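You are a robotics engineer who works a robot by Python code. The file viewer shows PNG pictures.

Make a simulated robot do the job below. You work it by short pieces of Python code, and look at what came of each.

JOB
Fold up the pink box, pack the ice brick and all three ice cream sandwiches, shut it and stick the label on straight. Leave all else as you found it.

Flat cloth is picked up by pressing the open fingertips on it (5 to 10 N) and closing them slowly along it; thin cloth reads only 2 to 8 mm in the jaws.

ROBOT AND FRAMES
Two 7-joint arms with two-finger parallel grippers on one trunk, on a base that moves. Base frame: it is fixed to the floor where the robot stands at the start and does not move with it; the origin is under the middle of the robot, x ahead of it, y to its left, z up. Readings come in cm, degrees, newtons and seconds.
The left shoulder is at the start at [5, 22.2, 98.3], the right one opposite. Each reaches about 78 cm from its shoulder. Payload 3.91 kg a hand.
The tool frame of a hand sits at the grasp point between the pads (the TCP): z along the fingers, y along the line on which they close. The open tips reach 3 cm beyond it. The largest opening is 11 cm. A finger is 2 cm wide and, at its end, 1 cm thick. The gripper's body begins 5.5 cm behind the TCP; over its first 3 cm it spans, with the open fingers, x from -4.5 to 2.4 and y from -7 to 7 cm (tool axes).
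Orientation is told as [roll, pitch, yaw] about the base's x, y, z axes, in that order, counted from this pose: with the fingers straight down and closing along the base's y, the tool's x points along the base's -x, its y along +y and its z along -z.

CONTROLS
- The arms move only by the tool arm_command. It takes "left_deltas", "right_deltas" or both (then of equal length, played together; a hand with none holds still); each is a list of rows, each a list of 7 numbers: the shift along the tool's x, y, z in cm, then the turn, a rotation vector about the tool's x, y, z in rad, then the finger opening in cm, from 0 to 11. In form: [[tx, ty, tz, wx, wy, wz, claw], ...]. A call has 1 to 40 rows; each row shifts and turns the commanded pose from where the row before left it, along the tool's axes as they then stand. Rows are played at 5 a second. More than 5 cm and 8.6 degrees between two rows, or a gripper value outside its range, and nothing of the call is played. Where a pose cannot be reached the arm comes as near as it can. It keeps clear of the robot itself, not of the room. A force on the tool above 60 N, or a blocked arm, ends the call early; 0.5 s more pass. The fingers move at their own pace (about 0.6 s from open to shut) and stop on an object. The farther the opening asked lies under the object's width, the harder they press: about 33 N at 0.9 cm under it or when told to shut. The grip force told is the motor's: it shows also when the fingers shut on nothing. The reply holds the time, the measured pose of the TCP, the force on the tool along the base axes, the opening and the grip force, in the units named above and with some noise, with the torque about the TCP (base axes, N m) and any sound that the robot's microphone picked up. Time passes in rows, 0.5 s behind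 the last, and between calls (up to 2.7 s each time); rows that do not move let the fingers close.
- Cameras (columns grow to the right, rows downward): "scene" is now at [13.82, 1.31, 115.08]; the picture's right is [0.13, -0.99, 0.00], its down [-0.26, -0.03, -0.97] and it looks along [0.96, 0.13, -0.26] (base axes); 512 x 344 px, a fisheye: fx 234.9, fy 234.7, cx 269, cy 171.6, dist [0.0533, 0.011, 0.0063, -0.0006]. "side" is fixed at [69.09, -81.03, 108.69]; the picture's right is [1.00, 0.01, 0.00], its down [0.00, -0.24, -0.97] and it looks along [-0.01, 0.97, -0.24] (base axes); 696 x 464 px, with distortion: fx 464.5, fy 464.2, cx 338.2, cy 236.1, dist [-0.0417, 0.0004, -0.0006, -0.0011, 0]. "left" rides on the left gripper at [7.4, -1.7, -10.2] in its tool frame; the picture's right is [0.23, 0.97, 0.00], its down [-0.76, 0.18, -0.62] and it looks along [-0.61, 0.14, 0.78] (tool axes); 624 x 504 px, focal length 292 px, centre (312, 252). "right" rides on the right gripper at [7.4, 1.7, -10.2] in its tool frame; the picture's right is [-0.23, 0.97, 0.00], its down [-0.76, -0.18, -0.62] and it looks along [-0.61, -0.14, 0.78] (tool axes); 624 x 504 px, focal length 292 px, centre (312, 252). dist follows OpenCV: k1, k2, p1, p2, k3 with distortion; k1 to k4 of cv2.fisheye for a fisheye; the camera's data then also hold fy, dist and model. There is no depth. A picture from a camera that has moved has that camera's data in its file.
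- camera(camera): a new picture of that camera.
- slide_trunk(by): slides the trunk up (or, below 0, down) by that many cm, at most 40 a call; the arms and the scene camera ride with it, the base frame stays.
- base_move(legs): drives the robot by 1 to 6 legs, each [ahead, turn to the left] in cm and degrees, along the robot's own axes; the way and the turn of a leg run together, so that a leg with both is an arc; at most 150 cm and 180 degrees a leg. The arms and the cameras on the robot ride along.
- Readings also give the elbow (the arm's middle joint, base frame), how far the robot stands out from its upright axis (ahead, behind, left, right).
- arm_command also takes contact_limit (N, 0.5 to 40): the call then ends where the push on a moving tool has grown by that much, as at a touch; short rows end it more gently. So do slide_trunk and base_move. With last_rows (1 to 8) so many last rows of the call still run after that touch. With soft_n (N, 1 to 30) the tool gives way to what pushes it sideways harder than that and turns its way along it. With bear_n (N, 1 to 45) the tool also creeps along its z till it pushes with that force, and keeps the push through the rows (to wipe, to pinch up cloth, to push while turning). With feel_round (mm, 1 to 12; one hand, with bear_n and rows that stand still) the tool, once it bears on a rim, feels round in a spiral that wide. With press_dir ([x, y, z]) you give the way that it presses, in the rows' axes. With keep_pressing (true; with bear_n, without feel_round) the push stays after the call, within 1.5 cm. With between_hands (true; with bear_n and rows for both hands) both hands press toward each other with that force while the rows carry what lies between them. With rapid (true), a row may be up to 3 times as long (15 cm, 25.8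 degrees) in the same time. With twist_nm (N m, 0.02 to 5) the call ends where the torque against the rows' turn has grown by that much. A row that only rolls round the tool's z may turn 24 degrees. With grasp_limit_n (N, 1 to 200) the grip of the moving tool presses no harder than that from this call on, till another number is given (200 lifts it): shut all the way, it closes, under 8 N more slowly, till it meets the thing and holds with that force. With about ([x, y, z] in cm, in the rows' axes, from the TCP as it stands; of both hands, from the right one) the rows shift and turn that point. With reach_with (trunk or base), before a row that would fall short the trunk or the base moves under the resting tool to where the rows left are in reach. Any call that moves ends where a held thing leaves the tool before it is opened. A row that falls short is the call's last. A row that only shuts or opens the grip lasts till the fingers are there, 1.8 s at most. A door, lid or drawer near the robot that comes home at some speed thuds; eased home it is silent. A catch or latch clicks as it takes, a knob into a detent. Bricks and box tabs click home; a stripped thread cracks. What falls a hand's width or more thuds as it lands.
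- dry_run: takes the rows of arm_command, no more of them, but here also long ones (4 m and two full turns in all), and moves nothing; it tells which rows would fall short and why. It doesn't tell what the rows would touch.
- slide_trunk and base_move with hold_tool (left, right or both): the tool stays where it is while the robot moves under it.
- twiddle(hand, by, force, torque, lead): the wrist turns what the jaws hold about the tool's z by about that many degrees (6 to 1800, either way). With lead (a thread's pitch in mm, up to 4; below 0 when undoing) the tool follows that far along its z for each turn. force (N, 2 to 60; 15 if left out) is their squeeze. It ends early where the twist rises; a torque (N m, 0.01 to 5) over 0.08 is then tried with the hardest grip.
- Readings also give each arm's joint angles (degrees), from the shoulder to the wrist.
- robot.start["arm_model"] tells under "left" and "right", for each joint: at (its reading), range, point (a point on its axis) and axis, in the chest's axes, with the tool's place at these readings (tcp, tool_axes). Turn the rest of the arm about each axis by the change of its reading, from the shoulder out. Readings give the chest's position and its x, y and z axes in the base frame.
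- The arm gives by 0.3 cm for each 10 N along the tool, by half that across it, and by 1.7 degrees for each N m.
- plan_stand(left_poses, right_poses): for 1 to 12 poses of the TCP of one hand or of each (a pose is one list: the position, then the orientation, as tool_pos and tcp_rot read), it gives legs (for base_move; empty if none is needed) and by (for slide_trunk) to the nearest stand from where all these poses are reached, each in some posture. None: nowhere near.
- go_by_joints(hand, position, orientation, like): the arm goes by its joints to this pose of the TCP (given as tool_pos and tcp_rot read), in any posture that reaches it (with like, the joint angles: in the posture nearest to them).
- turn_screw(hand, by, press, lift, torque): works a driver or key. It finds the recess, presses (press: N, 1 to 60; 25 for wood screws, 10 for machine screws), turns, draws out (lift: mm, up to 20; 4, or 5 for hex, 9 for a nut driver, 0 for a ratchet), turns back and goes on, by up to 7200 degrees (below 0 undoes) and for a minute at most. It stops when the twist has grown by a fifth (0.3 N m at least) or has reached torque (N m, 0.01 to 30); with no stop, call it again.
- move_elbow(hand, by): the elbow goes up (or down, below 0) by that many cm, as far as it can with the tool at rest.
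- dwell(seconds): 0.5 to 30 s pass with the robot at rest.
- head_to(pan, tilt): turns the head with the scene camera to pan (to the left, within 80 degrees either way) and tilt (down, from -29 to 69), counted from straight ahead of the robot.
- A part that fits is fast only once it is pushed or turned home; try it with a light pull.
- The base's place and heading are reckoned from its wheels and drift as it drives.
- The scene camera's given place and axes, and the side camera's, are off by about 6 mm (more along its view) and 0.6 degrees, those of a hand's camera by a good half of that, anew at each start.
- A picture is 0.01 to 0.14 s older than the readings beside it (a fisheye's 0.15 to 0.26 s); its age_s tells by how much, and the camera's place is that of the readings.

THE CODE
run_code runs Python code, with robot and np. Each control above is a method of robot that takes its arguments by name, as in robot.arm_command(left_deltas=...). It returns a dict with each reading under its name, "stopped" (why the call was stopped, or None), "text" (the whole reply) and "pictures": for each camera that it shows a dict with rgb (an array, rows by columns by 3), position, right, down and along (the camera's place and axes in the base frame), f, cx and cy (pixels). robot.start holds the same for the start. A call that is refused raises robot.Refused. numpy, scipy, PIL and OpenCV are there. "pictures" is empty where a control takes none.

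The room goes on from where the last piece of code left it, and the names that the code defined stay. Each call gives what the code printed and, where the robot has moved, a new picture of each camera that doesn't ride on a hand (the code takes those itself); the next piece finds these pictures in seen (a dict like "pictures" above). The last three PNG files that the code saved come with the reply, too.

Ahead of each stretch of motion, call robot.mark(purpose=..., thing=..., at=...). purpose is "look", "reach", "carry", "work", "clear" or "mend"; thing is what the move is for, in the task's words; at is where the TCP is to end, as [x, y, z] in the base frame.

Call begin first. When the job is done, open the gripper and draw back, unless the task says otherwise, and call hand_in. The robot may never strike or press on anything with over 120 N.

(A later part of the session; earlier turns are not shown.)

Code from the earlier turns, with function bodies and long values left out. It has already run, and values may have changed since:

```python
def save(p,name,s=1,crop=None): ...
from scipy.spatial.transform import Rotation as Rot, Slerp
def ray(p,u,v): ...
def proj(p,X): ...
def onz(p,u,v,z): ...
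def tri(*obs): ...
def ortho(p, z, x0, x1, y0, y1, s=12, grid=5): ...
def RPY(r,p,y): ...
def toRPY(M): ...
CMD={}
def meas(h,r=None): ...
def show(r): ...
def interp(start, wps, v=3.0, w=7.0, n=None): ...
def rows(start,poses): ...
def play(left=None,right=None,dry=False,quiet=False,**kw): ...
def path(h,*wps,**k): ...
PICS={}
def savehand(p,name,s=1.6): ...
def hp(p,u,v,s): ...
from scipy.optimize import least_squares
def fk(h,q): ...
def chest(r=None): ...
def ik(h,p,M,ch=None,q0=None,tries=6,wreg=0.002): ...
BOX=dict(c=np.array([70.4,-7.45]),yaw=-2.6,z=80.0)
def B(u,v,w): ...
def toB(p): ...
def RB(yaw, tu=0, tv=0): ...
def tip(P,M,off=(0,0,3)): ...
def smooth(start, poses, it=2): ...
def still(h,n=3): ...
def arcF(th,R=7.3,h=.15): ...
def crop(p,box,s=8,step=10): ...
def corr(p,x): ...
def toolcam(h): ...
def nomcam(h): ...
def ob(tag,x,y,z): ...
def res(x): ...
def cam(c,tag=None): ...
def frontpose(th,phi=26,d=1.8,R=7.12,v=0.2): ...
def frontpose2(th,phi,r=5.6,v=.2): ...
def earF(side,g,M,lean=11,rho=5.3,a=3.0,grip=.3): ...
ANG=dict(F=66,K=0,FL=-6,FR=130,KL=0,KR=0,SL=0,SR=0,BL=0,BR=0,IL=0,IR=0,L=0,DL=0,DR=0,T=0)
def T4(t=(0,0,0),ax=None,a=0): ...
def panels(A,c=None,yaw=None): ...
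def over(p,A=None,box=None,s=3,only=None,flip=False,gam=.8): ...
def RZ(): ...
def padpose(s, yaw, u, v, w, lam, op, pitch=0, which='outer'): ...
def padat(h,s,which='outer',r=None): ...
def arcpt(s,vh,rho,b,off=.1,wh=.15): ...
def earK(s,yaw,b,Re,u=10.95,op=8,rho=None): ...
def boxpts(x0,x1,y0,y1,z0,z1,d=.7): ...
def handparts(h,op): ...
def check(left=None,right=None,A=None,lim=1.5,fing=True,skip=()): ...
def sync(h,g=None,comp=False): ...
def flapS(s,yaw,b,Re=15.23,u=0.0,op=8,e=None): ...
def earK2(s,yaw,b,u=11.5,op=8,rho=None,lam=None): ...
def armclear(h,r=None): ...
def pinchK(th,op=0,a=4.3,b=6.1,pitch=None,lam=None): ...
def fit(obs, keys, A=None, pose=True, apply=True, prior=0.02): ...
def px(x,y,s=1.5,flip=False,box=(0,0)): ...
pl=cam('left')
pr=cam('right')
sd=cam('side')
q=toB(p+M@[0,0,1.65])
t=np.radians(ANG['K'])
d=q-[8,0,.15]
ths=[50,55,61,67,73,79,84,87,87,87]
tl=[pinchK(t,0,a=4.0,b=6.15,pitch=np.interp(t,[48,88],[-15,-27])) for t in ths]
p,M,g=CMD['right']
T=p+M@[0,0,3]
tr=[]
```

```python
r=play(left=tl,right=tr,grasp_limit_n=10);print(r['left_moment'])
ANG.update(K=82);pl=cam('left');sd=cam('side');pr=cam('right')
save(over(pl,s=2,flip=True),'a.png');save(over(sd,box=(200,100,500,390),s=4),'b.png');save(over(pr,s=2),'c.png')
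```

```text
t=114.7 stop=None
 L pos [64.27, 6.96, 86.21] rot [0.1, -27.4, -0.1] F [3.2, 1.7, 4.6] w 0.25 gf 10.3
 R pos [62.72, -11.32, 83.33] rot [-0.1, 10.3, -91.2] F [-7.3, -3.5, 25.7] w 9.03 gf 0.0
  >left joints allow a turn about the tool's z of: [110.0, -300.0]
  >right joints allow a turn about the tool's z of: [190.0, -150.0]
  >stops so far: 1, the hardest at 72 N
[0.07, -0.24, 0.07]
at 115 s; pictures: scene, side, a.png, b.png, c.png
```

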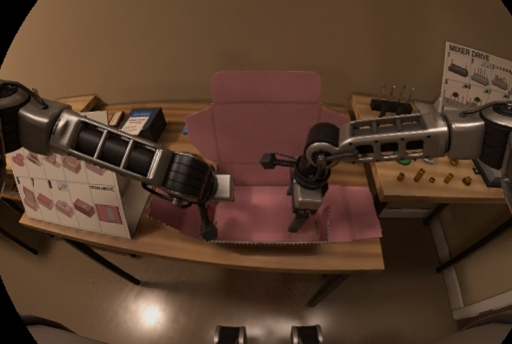

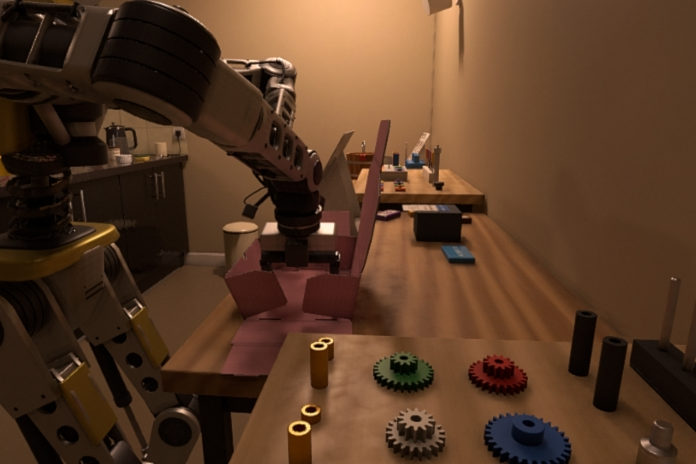

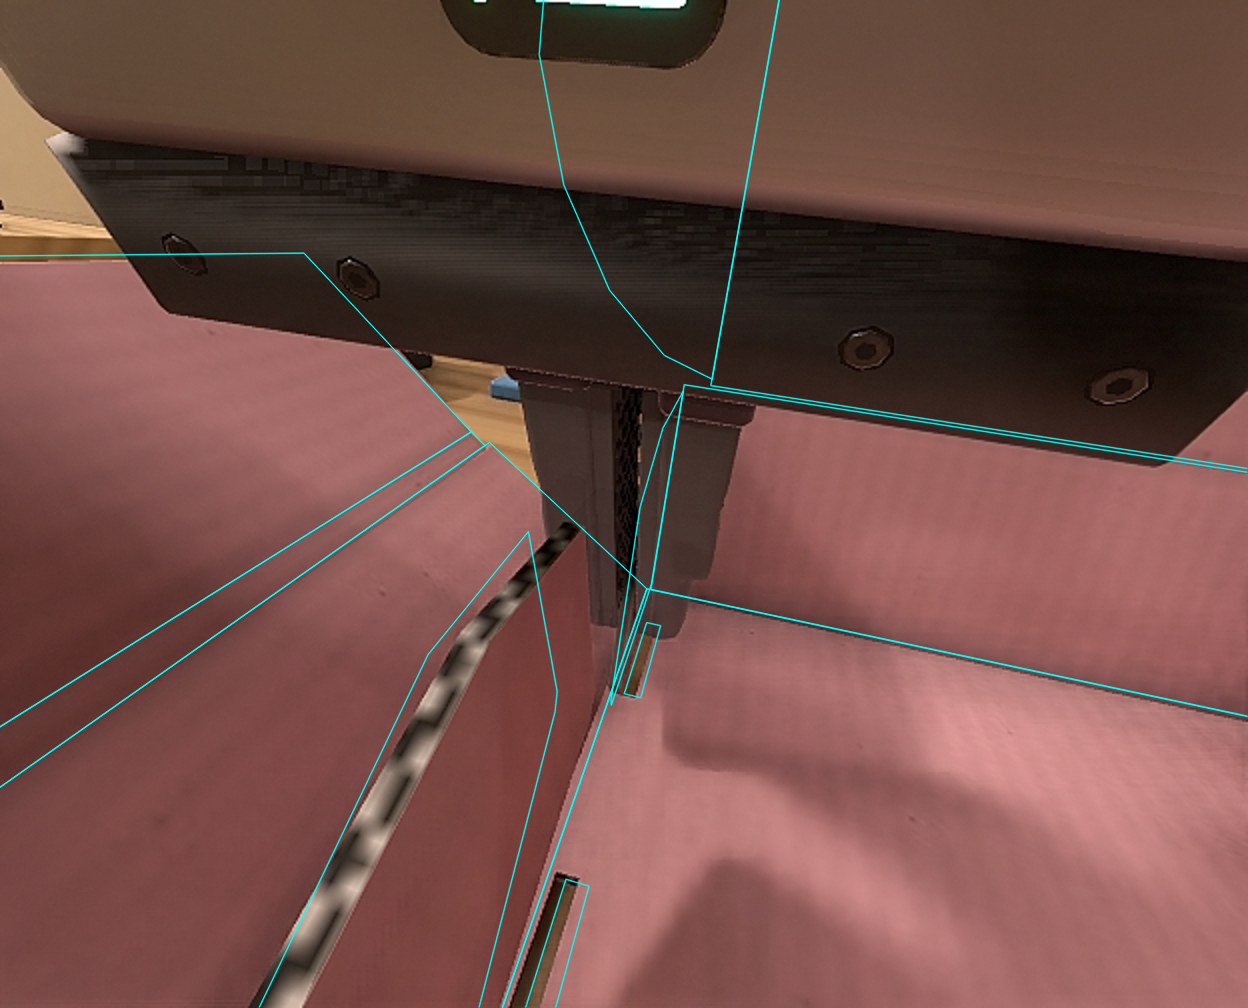

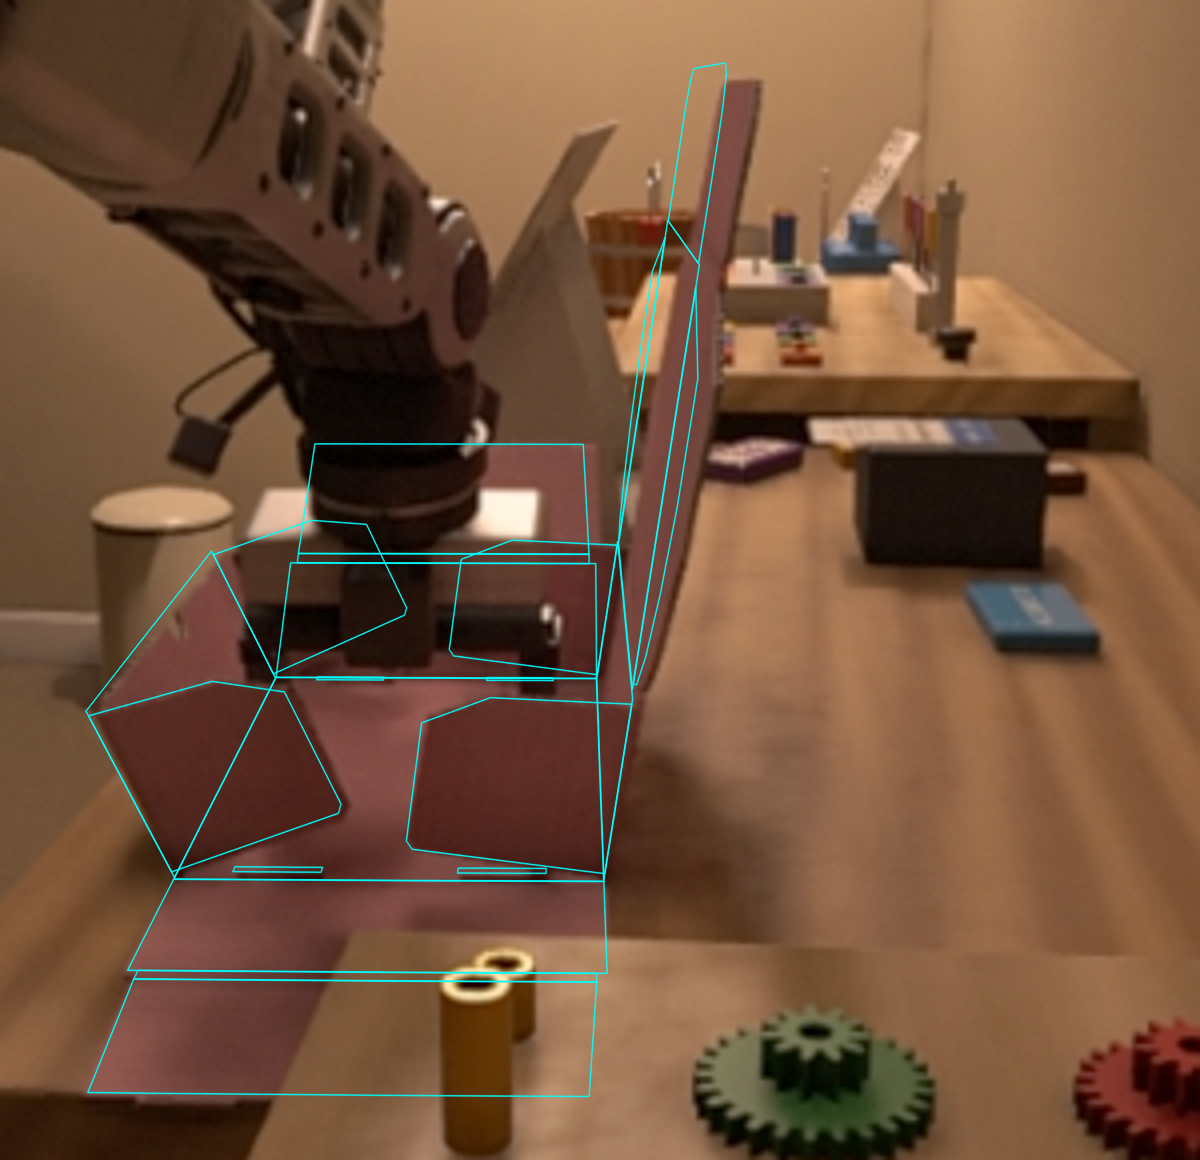

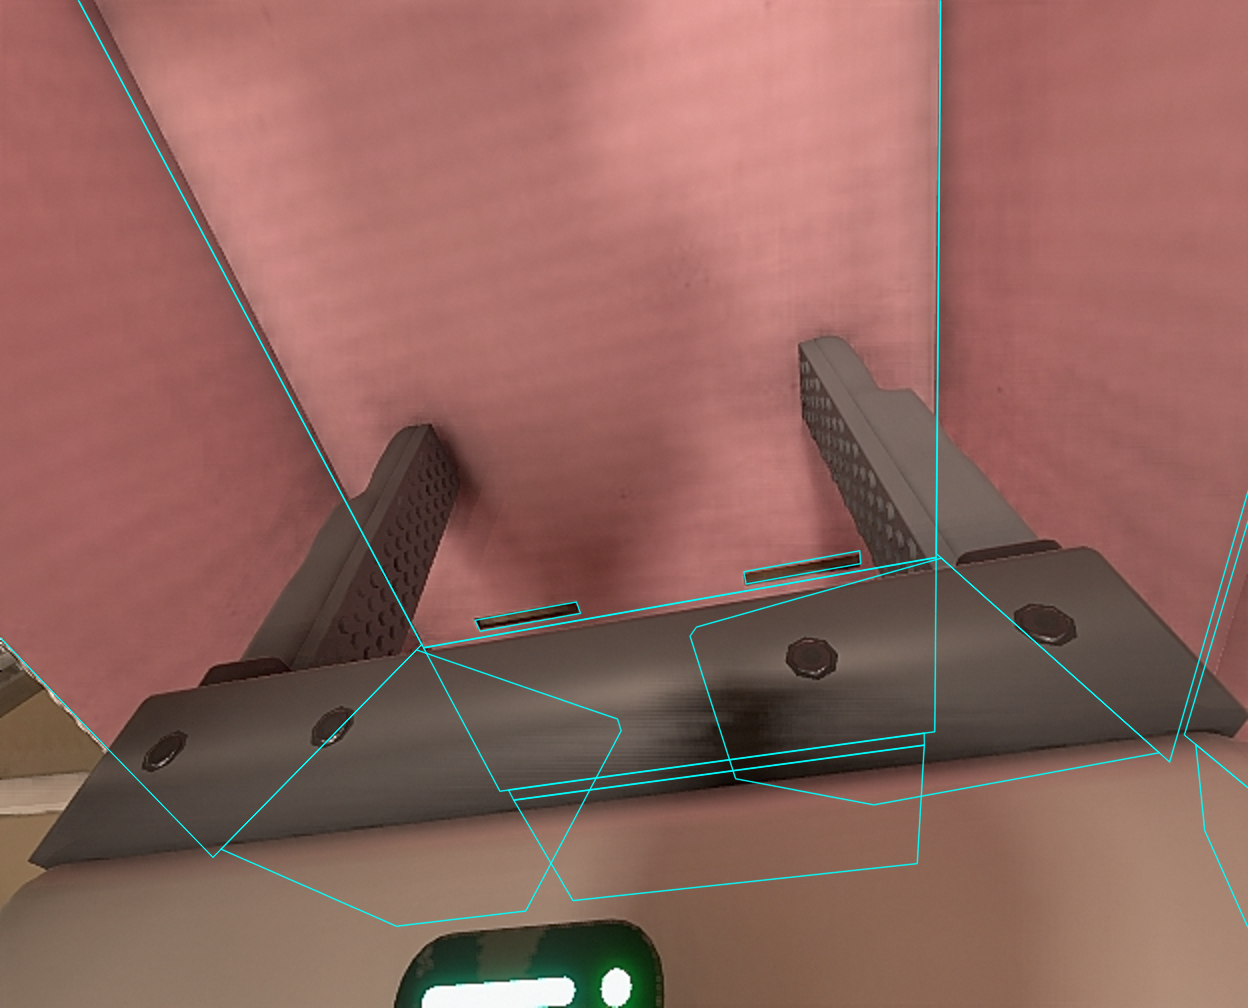

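```python
ANG.update(K=80,F=67,FL=91,FR=85)
def span(uc,op,w,v=-12.25,lean=5):
    M=RB(-90,lean);return (tip(B(uc,v,w),M),M,op)
robot.mark(purpose='work',thing='pink box: hold the front and back walls upright by the right ears',at=list(span(-.7,7.4,6.9)[0]))
ML=RB(0,0,-27)
tl=path('left',(tip(B(1.8,11.95,3.6),ML,(0,0,1.65)),ML,0,4))
tr=still('right',3)+path('right',span(-.6,9,2.5,-6.2,10)+(2,),span(-1.6,10.5,9.2,-7.5,9)+(3,),span(-2,11,9.6,-11.3,6)+(2,),span(-2,11,8.9)+(2,))
check(tl,tr[5:],A=dict(ANG,K=88),skip=('KL',));play(left=tl,right=tr,dry=True)
r=play(left=tl,right=tr);print(toB(meas('right')[0]),toB(CMD['right'][0]))
ANG.update(K=87);pl=cam('left');sd=cam('side');pr=cam('right')
save(over(pl,s=1.5,flip=True),'a.png');save(over(sd,box=(200,100,500,390),s=4),'b.png');save(over(pr,s=2),'c.png')
```

```text
near: {'left fing-SL': (1.0, 3), 'left body-FL': (1.0, 6), 'right fing-FR': (1.3, 6)}
every row is in reach
t=117.6 stop=None
 L pos [63.72, 6.8, 85.23] rot [-0.1, -27.3, -0.2] F [-2.5, 0.6, 6.2] w 0.24 gf 9.8
 R pos [60.44, -17.52, 91.72] rot [-0.2, 5.3, -90.2] F [0.6, -0.7, 0.3] w 11.02 gf 0.0
  >left joints allow a turn about the tool's z of: [110.0, -300.0]
  >right joints allow a turn about the tool's z of: [190.0, -150.0]
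  >stops so far: 1, the hardest at 72 N
[ -2.12 -12.59  11.72] [ -2.   -12.51  11.89]
at 118 s; pictures: scene, side, a.png, b.png, c.png
```

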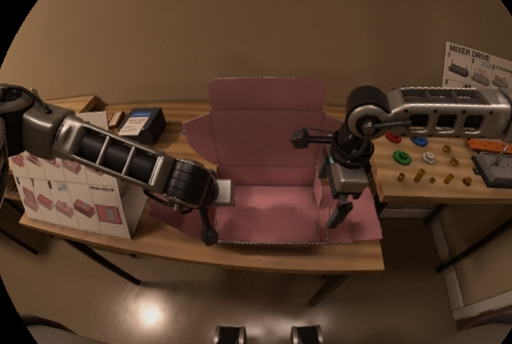

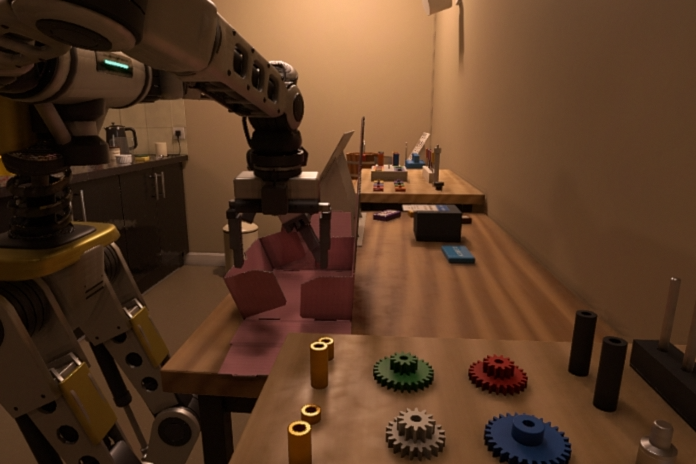

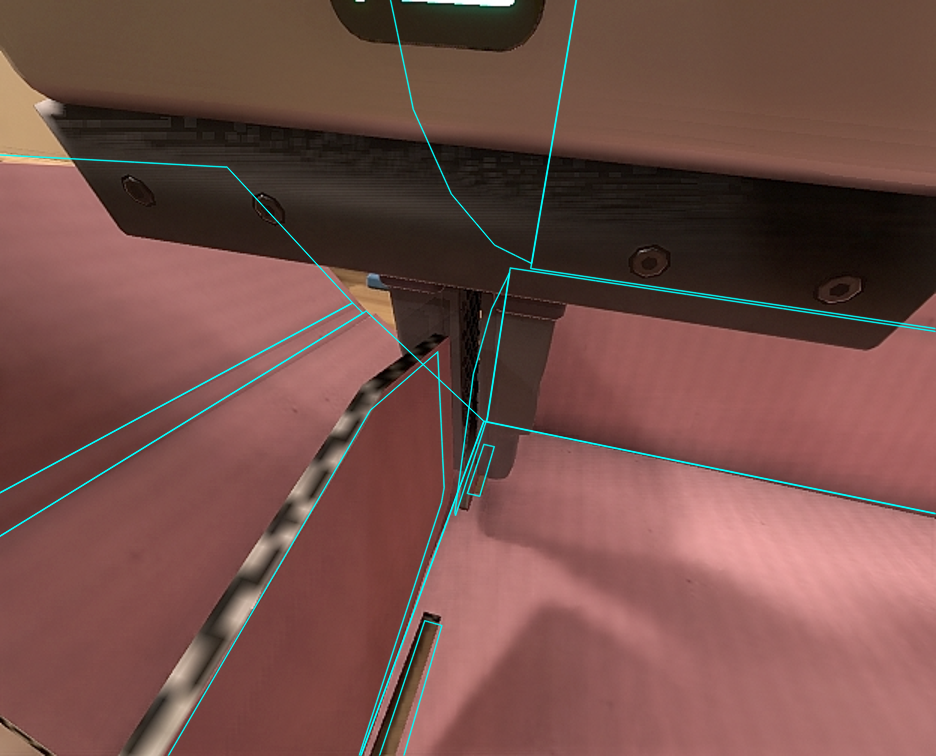

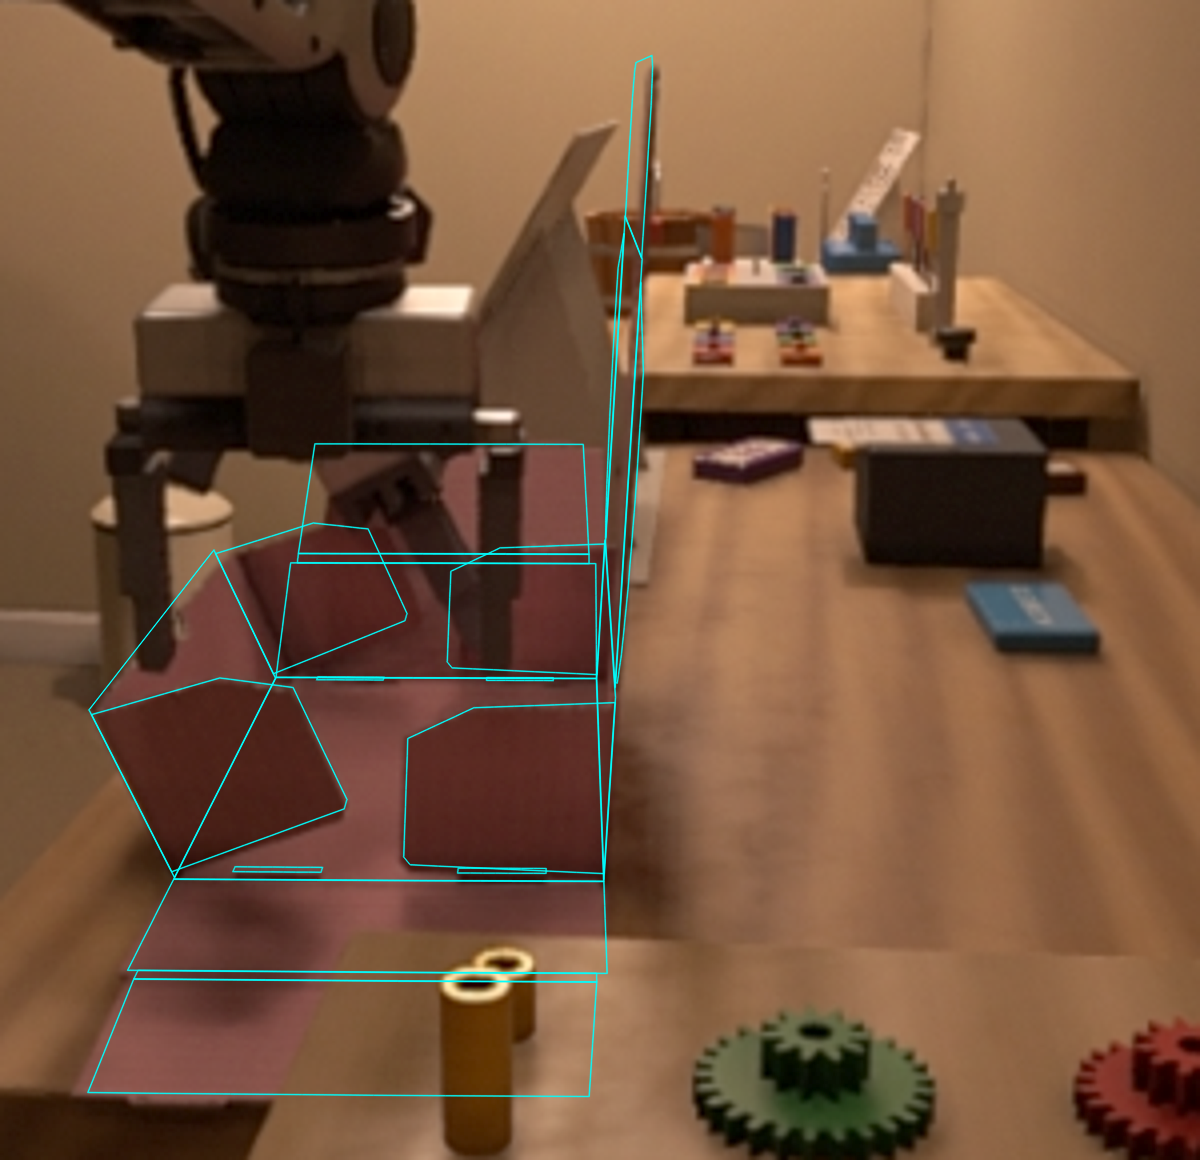

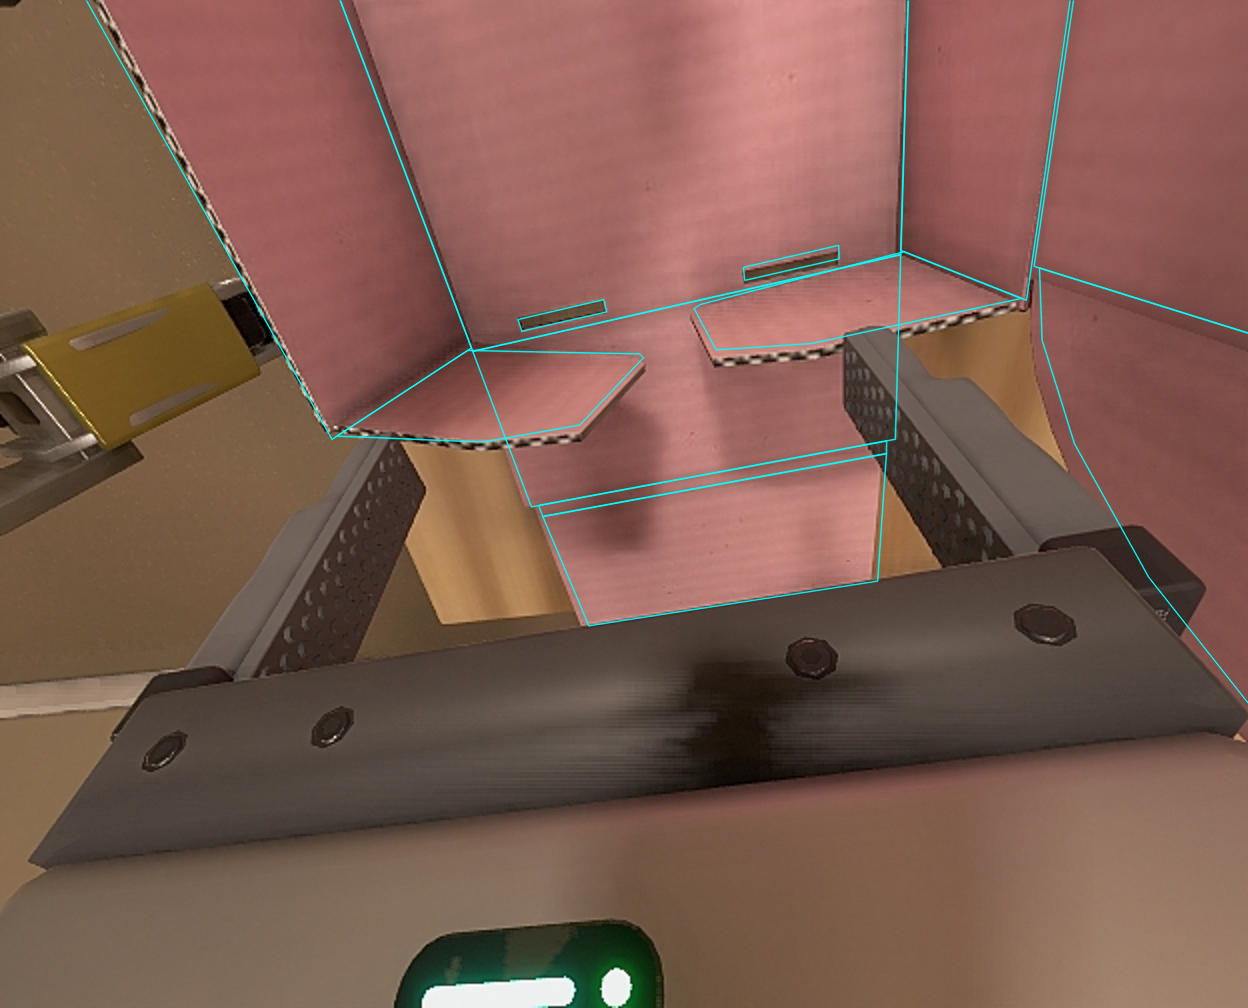

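```python
sync('right',11);BOX['c']=np.array([62.55,-4.85]);BOX['yaw']=-.5
def span2(un,uf,w): return span((un+uf)/2,uf-un,w,v=-12.35)
tr=[span2(-7.55,3.4,8.1),span2(-7.5,3.4,7.65),span2(-7.0,3.35,7.55),span2(-6.3,3.3,7.42),span2(-5.6,3.2,7.22),span2(-5.0,3.15,6.95),span2(-4.75,3.1,6.8),span2(-4.75,3.1,6.8),span2(-4.75,3.1,6.8)]
r=play(right=tr);print(toB(meas('right')[0]),r['right_moment'])
ANG.update(K=89,F=87);pl=cam('left');sd=cam('side');pr=cam('right')
save(over(pl,s=1.5,flip=True),'a.png');save(over(sd,box=(200,150,450,390),s=4),'b.png');save(over(pr,s=2),'c.png')
```

```text
t=119.9 stop=None
 L pos [63.74, 6.82, 85.24] rot [-0.1, -27.2, -0.3] F [0.6, 0.9, 6.8] w 0.24 gf 9.7
 R pos [61.48, -17.35, 90.3] rot [-0.7, 5.3, -90.1] F [-2.9, 0.1, 11.2] w 8.43 gf 1.7
  >right joints allow a turn about the tool's z of: [190.0, -150.0]
  >stops so far: 1, the hardest at 72 N
[ -0.96 -12.51  10.3 ] [0.06, 0.51, -0.02]
at 120 s; pictures: scene, side, a.png, b.png, c.png
```

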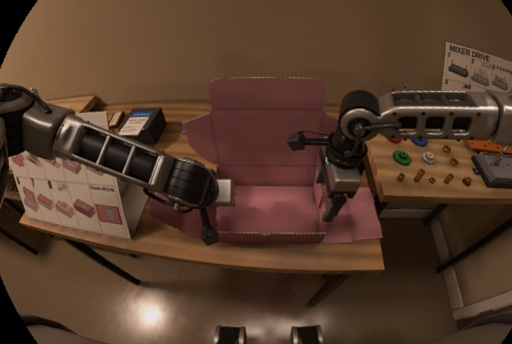

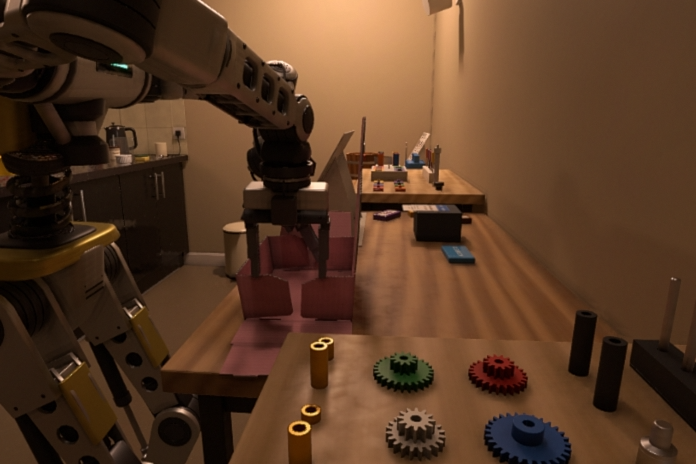

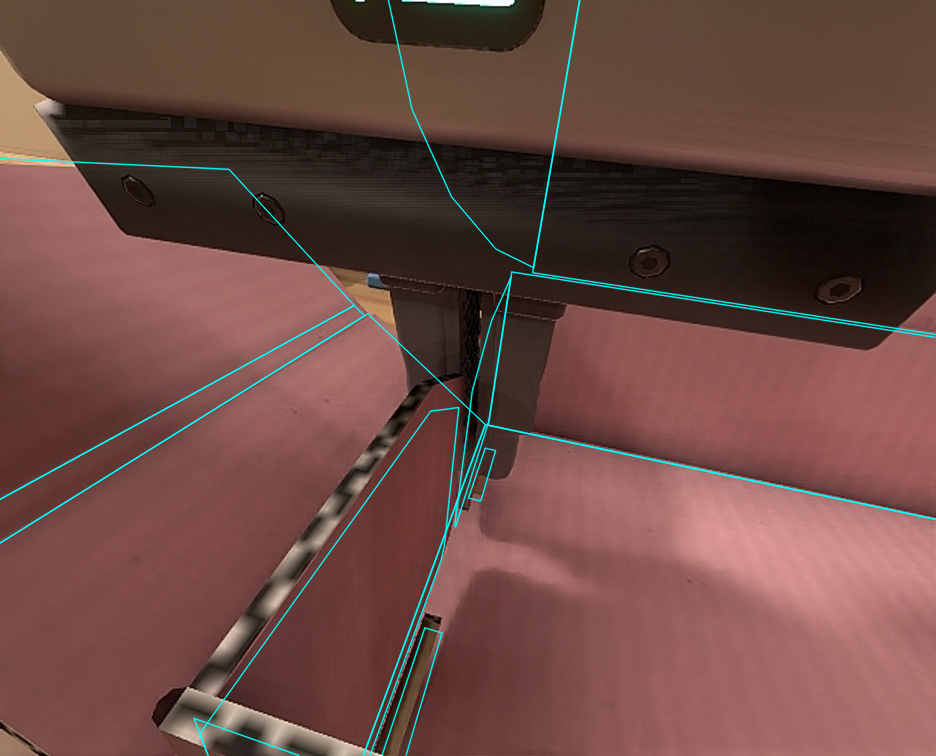

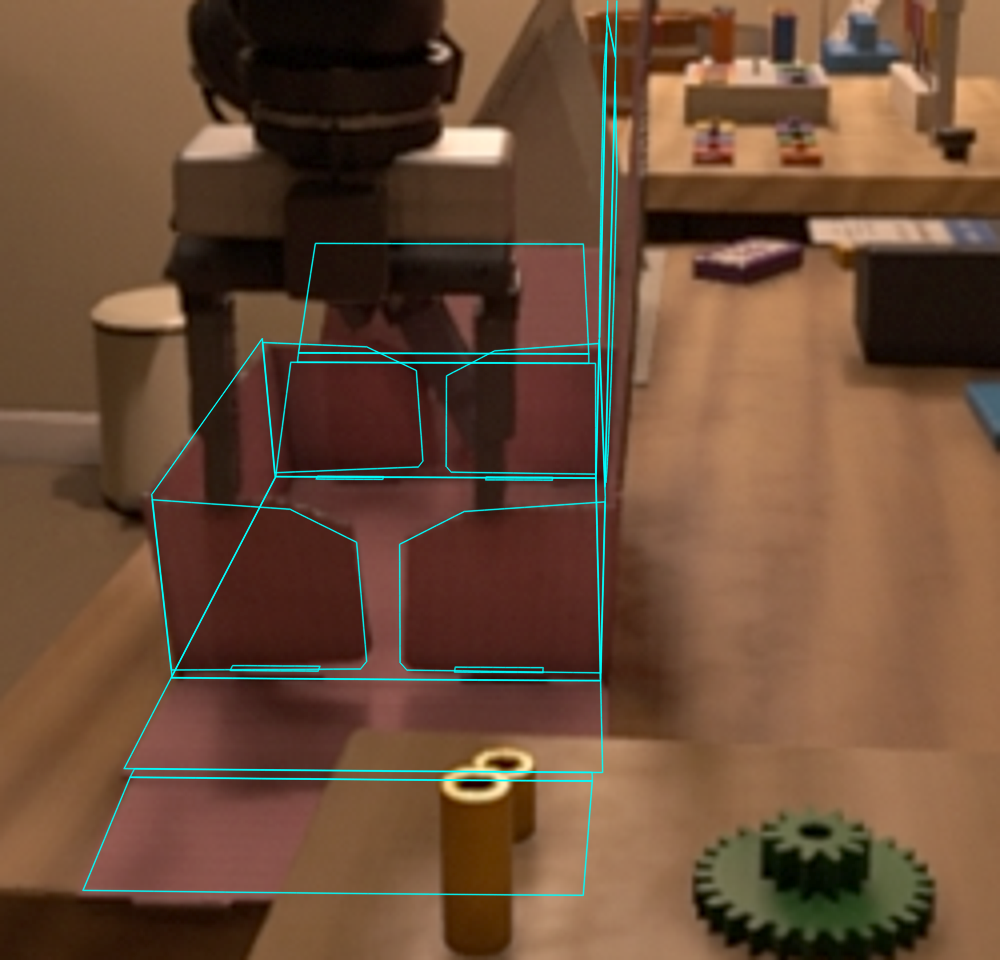

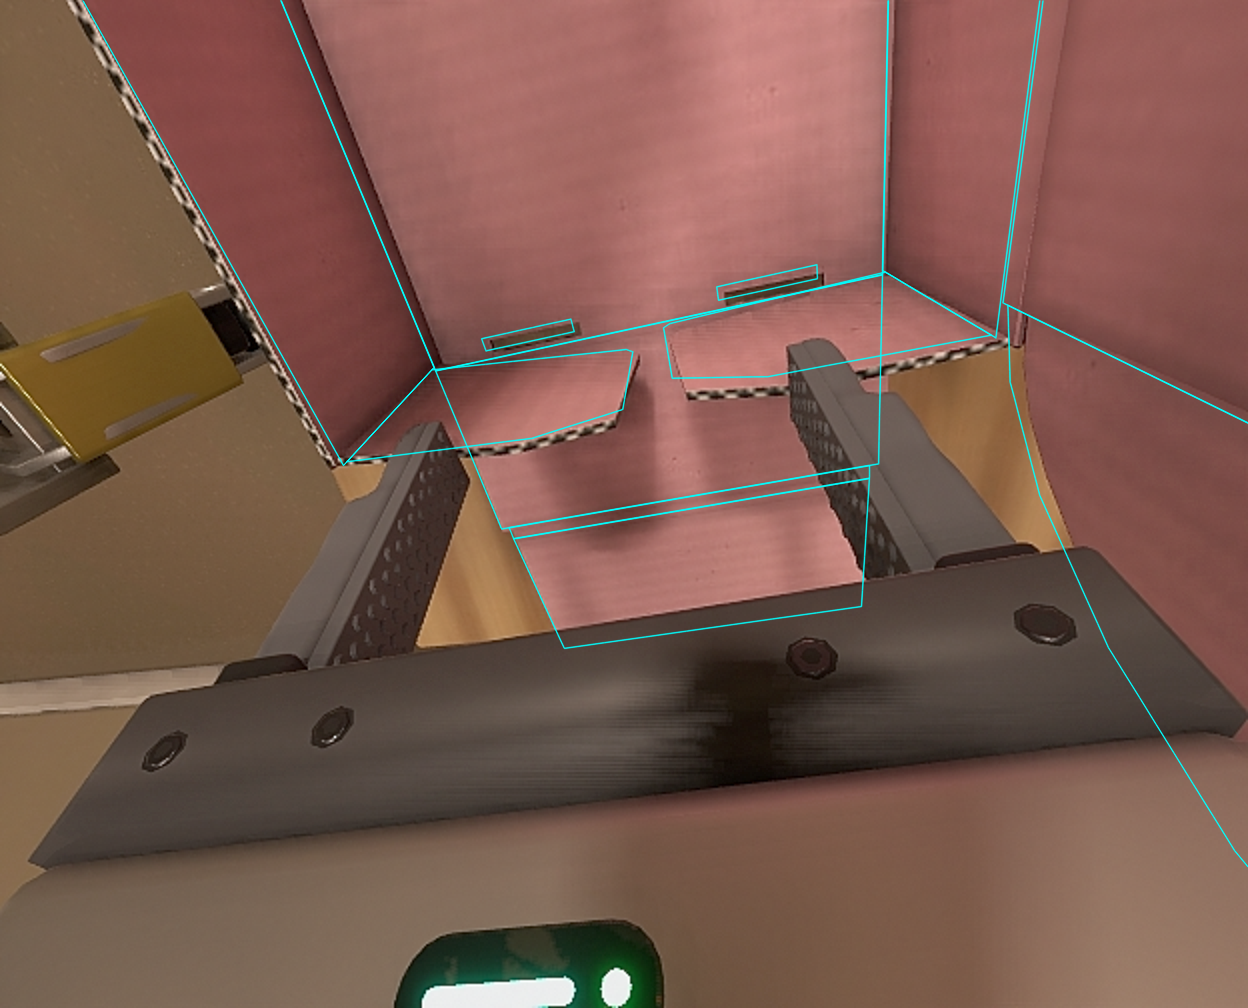

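```python
ANG.update(K=87,F=86,SL=36,BL=3,IL=3)
def inner(s,yaw,vp,wt,op,u=0,pitch=-15,lam=0): return padpose(s,yaw,u,s*vp,wt,lam,op,pitch,'inner')
p,M,_=CMD['left']
tl=path('left',(p-M[:,2]*.3,None,1.6,2),(p-M[:,2]*4.5,None,1.8,2),(tip(B(-.5,14.5,10.8),RB(0,0,-22)),RB(0,0,-22),1.2,2),inner(1,0,22,12,.6,pitch=-17)+(2,),inner(1,0,25.4,11.4,.5,pitch=-17)+(2,),inner(1,0,25.7,8.2,.5,pitch=-17)+(2,))
check(tl,None,skip=('KL','FR','KR'));d=play(left=tl,dry=True)
```

```text
near: {'left fing-FL': (0.5, 0), 'left fing-SL': (0.8, 1), 'left fing-IL': (0.5, 10)}
every row is in reach
at 120 s; pictures: scene, side
```

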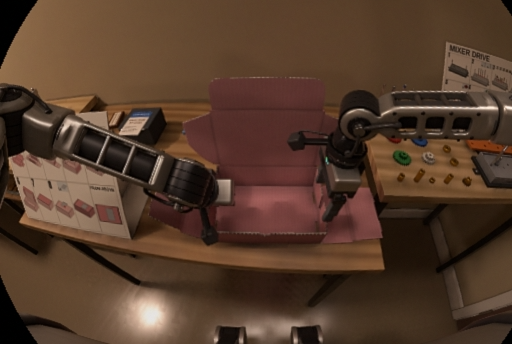

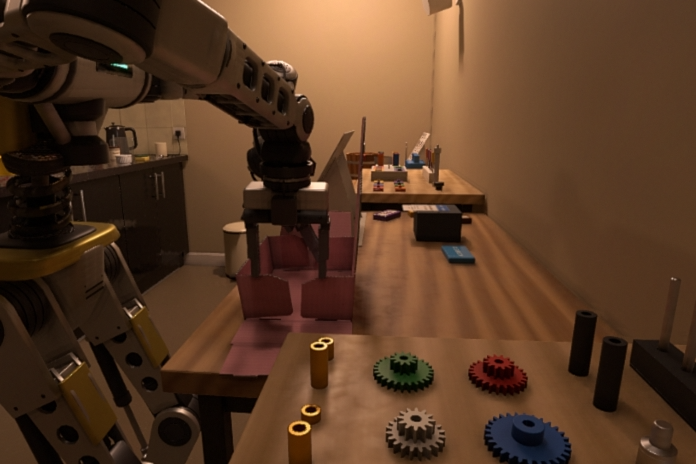

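```python
robot.mark(purpose='reach',thing='pink box: left side wall',at=list(tl[-1][0]))
p,M,g=CMD['right'];M2=RZ()@Rot.from_euler('y',1.6,degrees=True).as_matrix()@RZ().T@M
tr=path('right',(tip(p+M@[0,0,3]+[0,0,-.15],M2),M2,g,3))
r=play(left=tl,right=tr);print(r['right_moment'],padat('left',1,'inner'));armclear('left')
pl=cam('left');sd=cam('side');pr=cam('right')
save(over(pl,s=1.5,flip=True),'a.png');save(over(sd,box=(200,150,450,390),s=4),'b.png');save(over(cam('scene'),box=(100,60,400,280),s=4.5),'c.png')
```

```text
t=123.1 stop=None
 L pos [61.97, 20.88, 91.14] rot [0.0, -17.0, -0.4] F [-0.5, 0.0, -0.3] w 0.48 gf 0.0
 R pos [61.79, -17.3, 90.25] rot [-0.8, 5.0, -90.3] F [-3.8, -0.7, 13.3] w 7.73 gf 0.0
  >left joints allow a turn about the tool's z of: [60.0, -290.0]
  >right joints allow a turn about the tool's z of: [190.0, -150.0]
  >stops so far: 1, the hardest at 72 N
[-0.05, -0.31, -0.06] [ 0.07 25.49  8.27]
left elbow [ 42.  44. 120.] wrist [ 56.  21. 109.] {'card': 15.6, 'neighbour': 59.9, 'printer': 39.3} q [102.4, 64.9, -123.7, 125.7, -116.0, 61.5, -112.0]
at 123 s; pictures: scene, side, a.png, b.png, c.png
```

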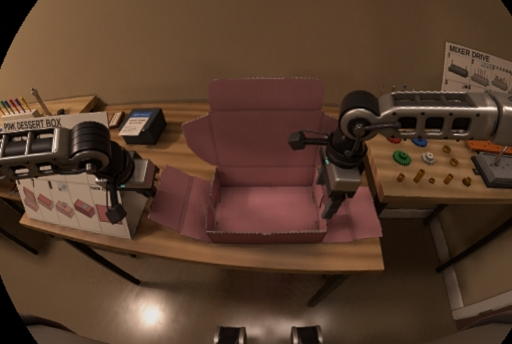

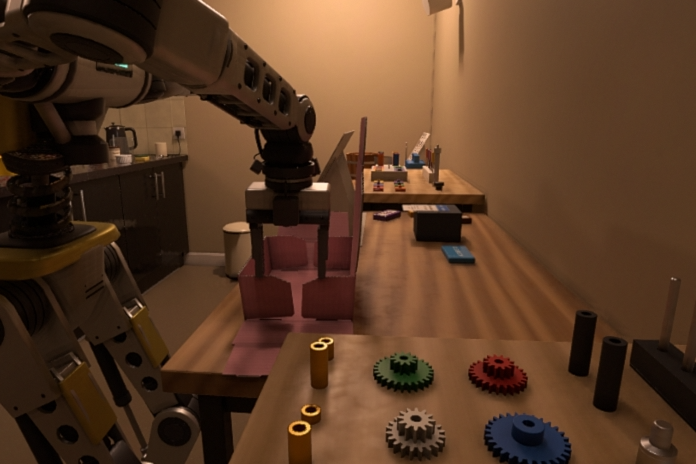

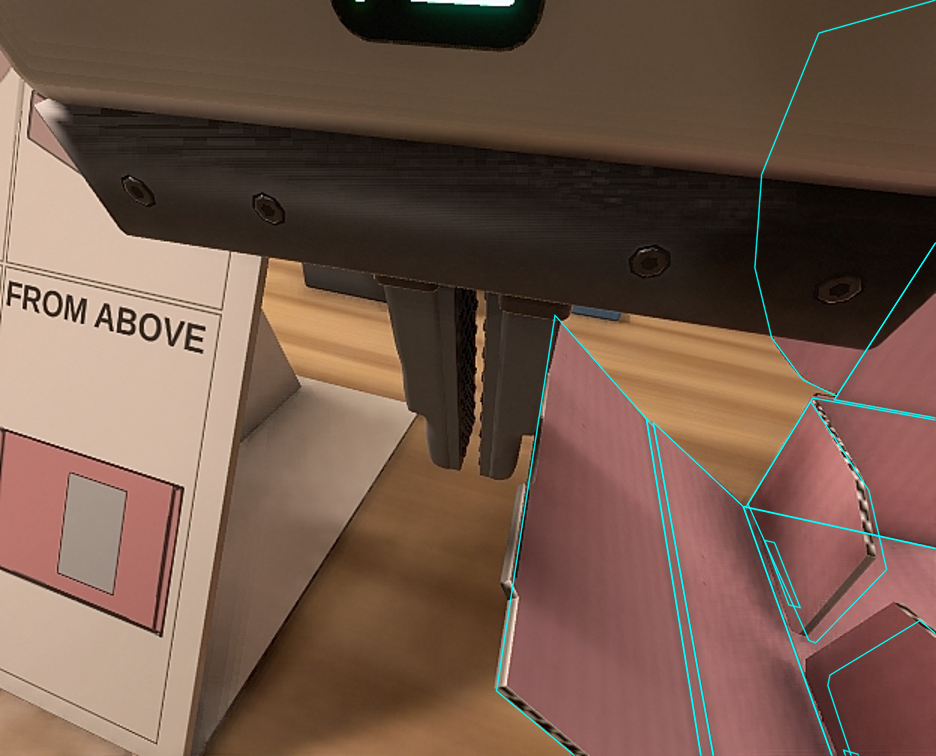

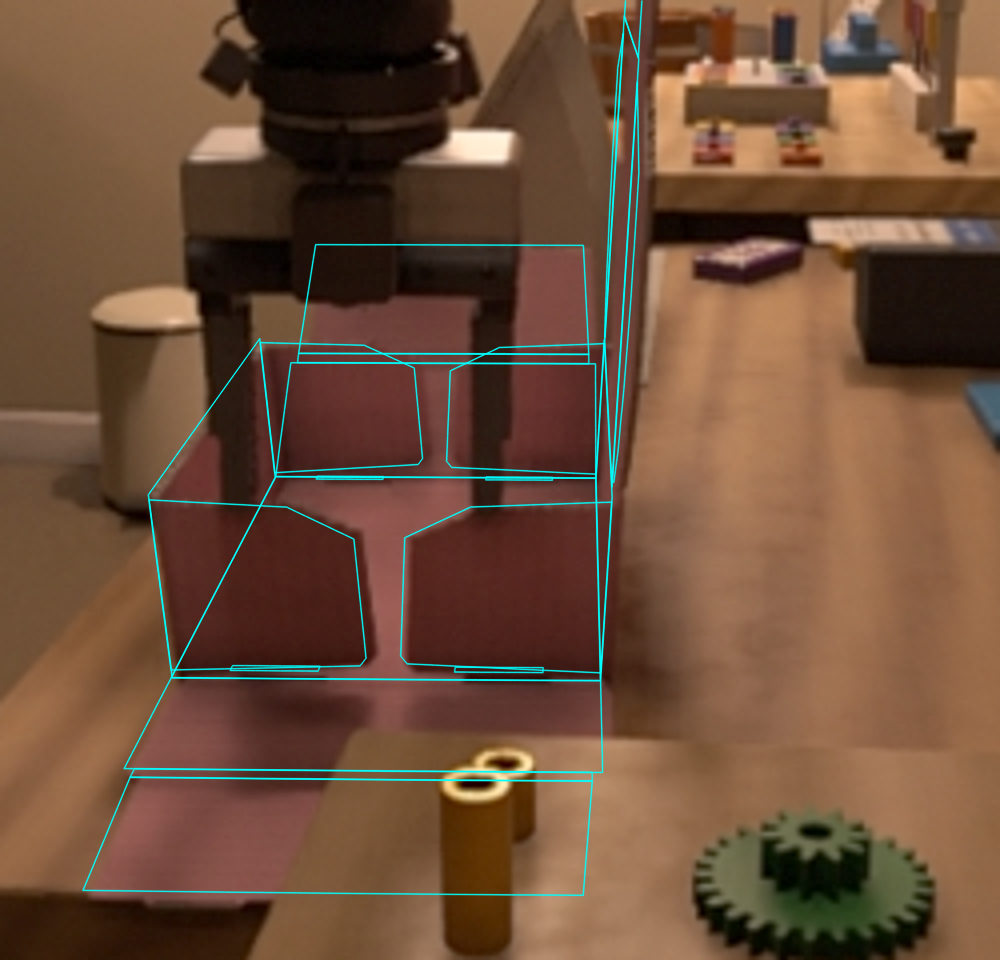

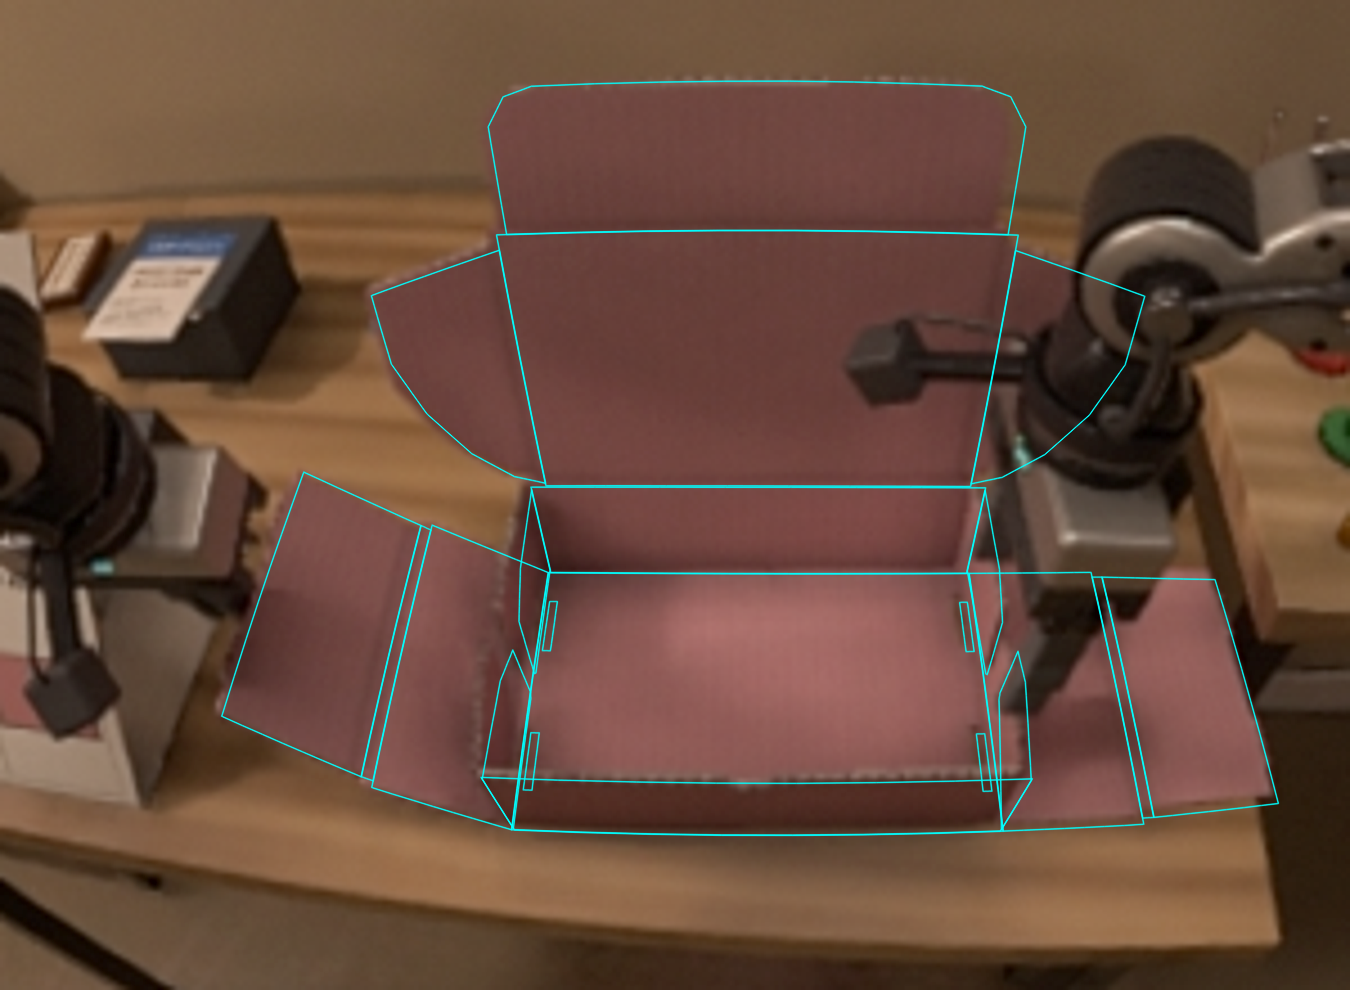

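```python
PICS['above']=pl
save(pr,'a.png',2);savehand(pl,'b.png',2)
save(np.ascontiguousarray(crop(pl,(480,60,624,240),7,step=1000)[::-1,::-1]),'c.png')
```

```text
at 123 s; pictures: a.png, b.png, c.png
```

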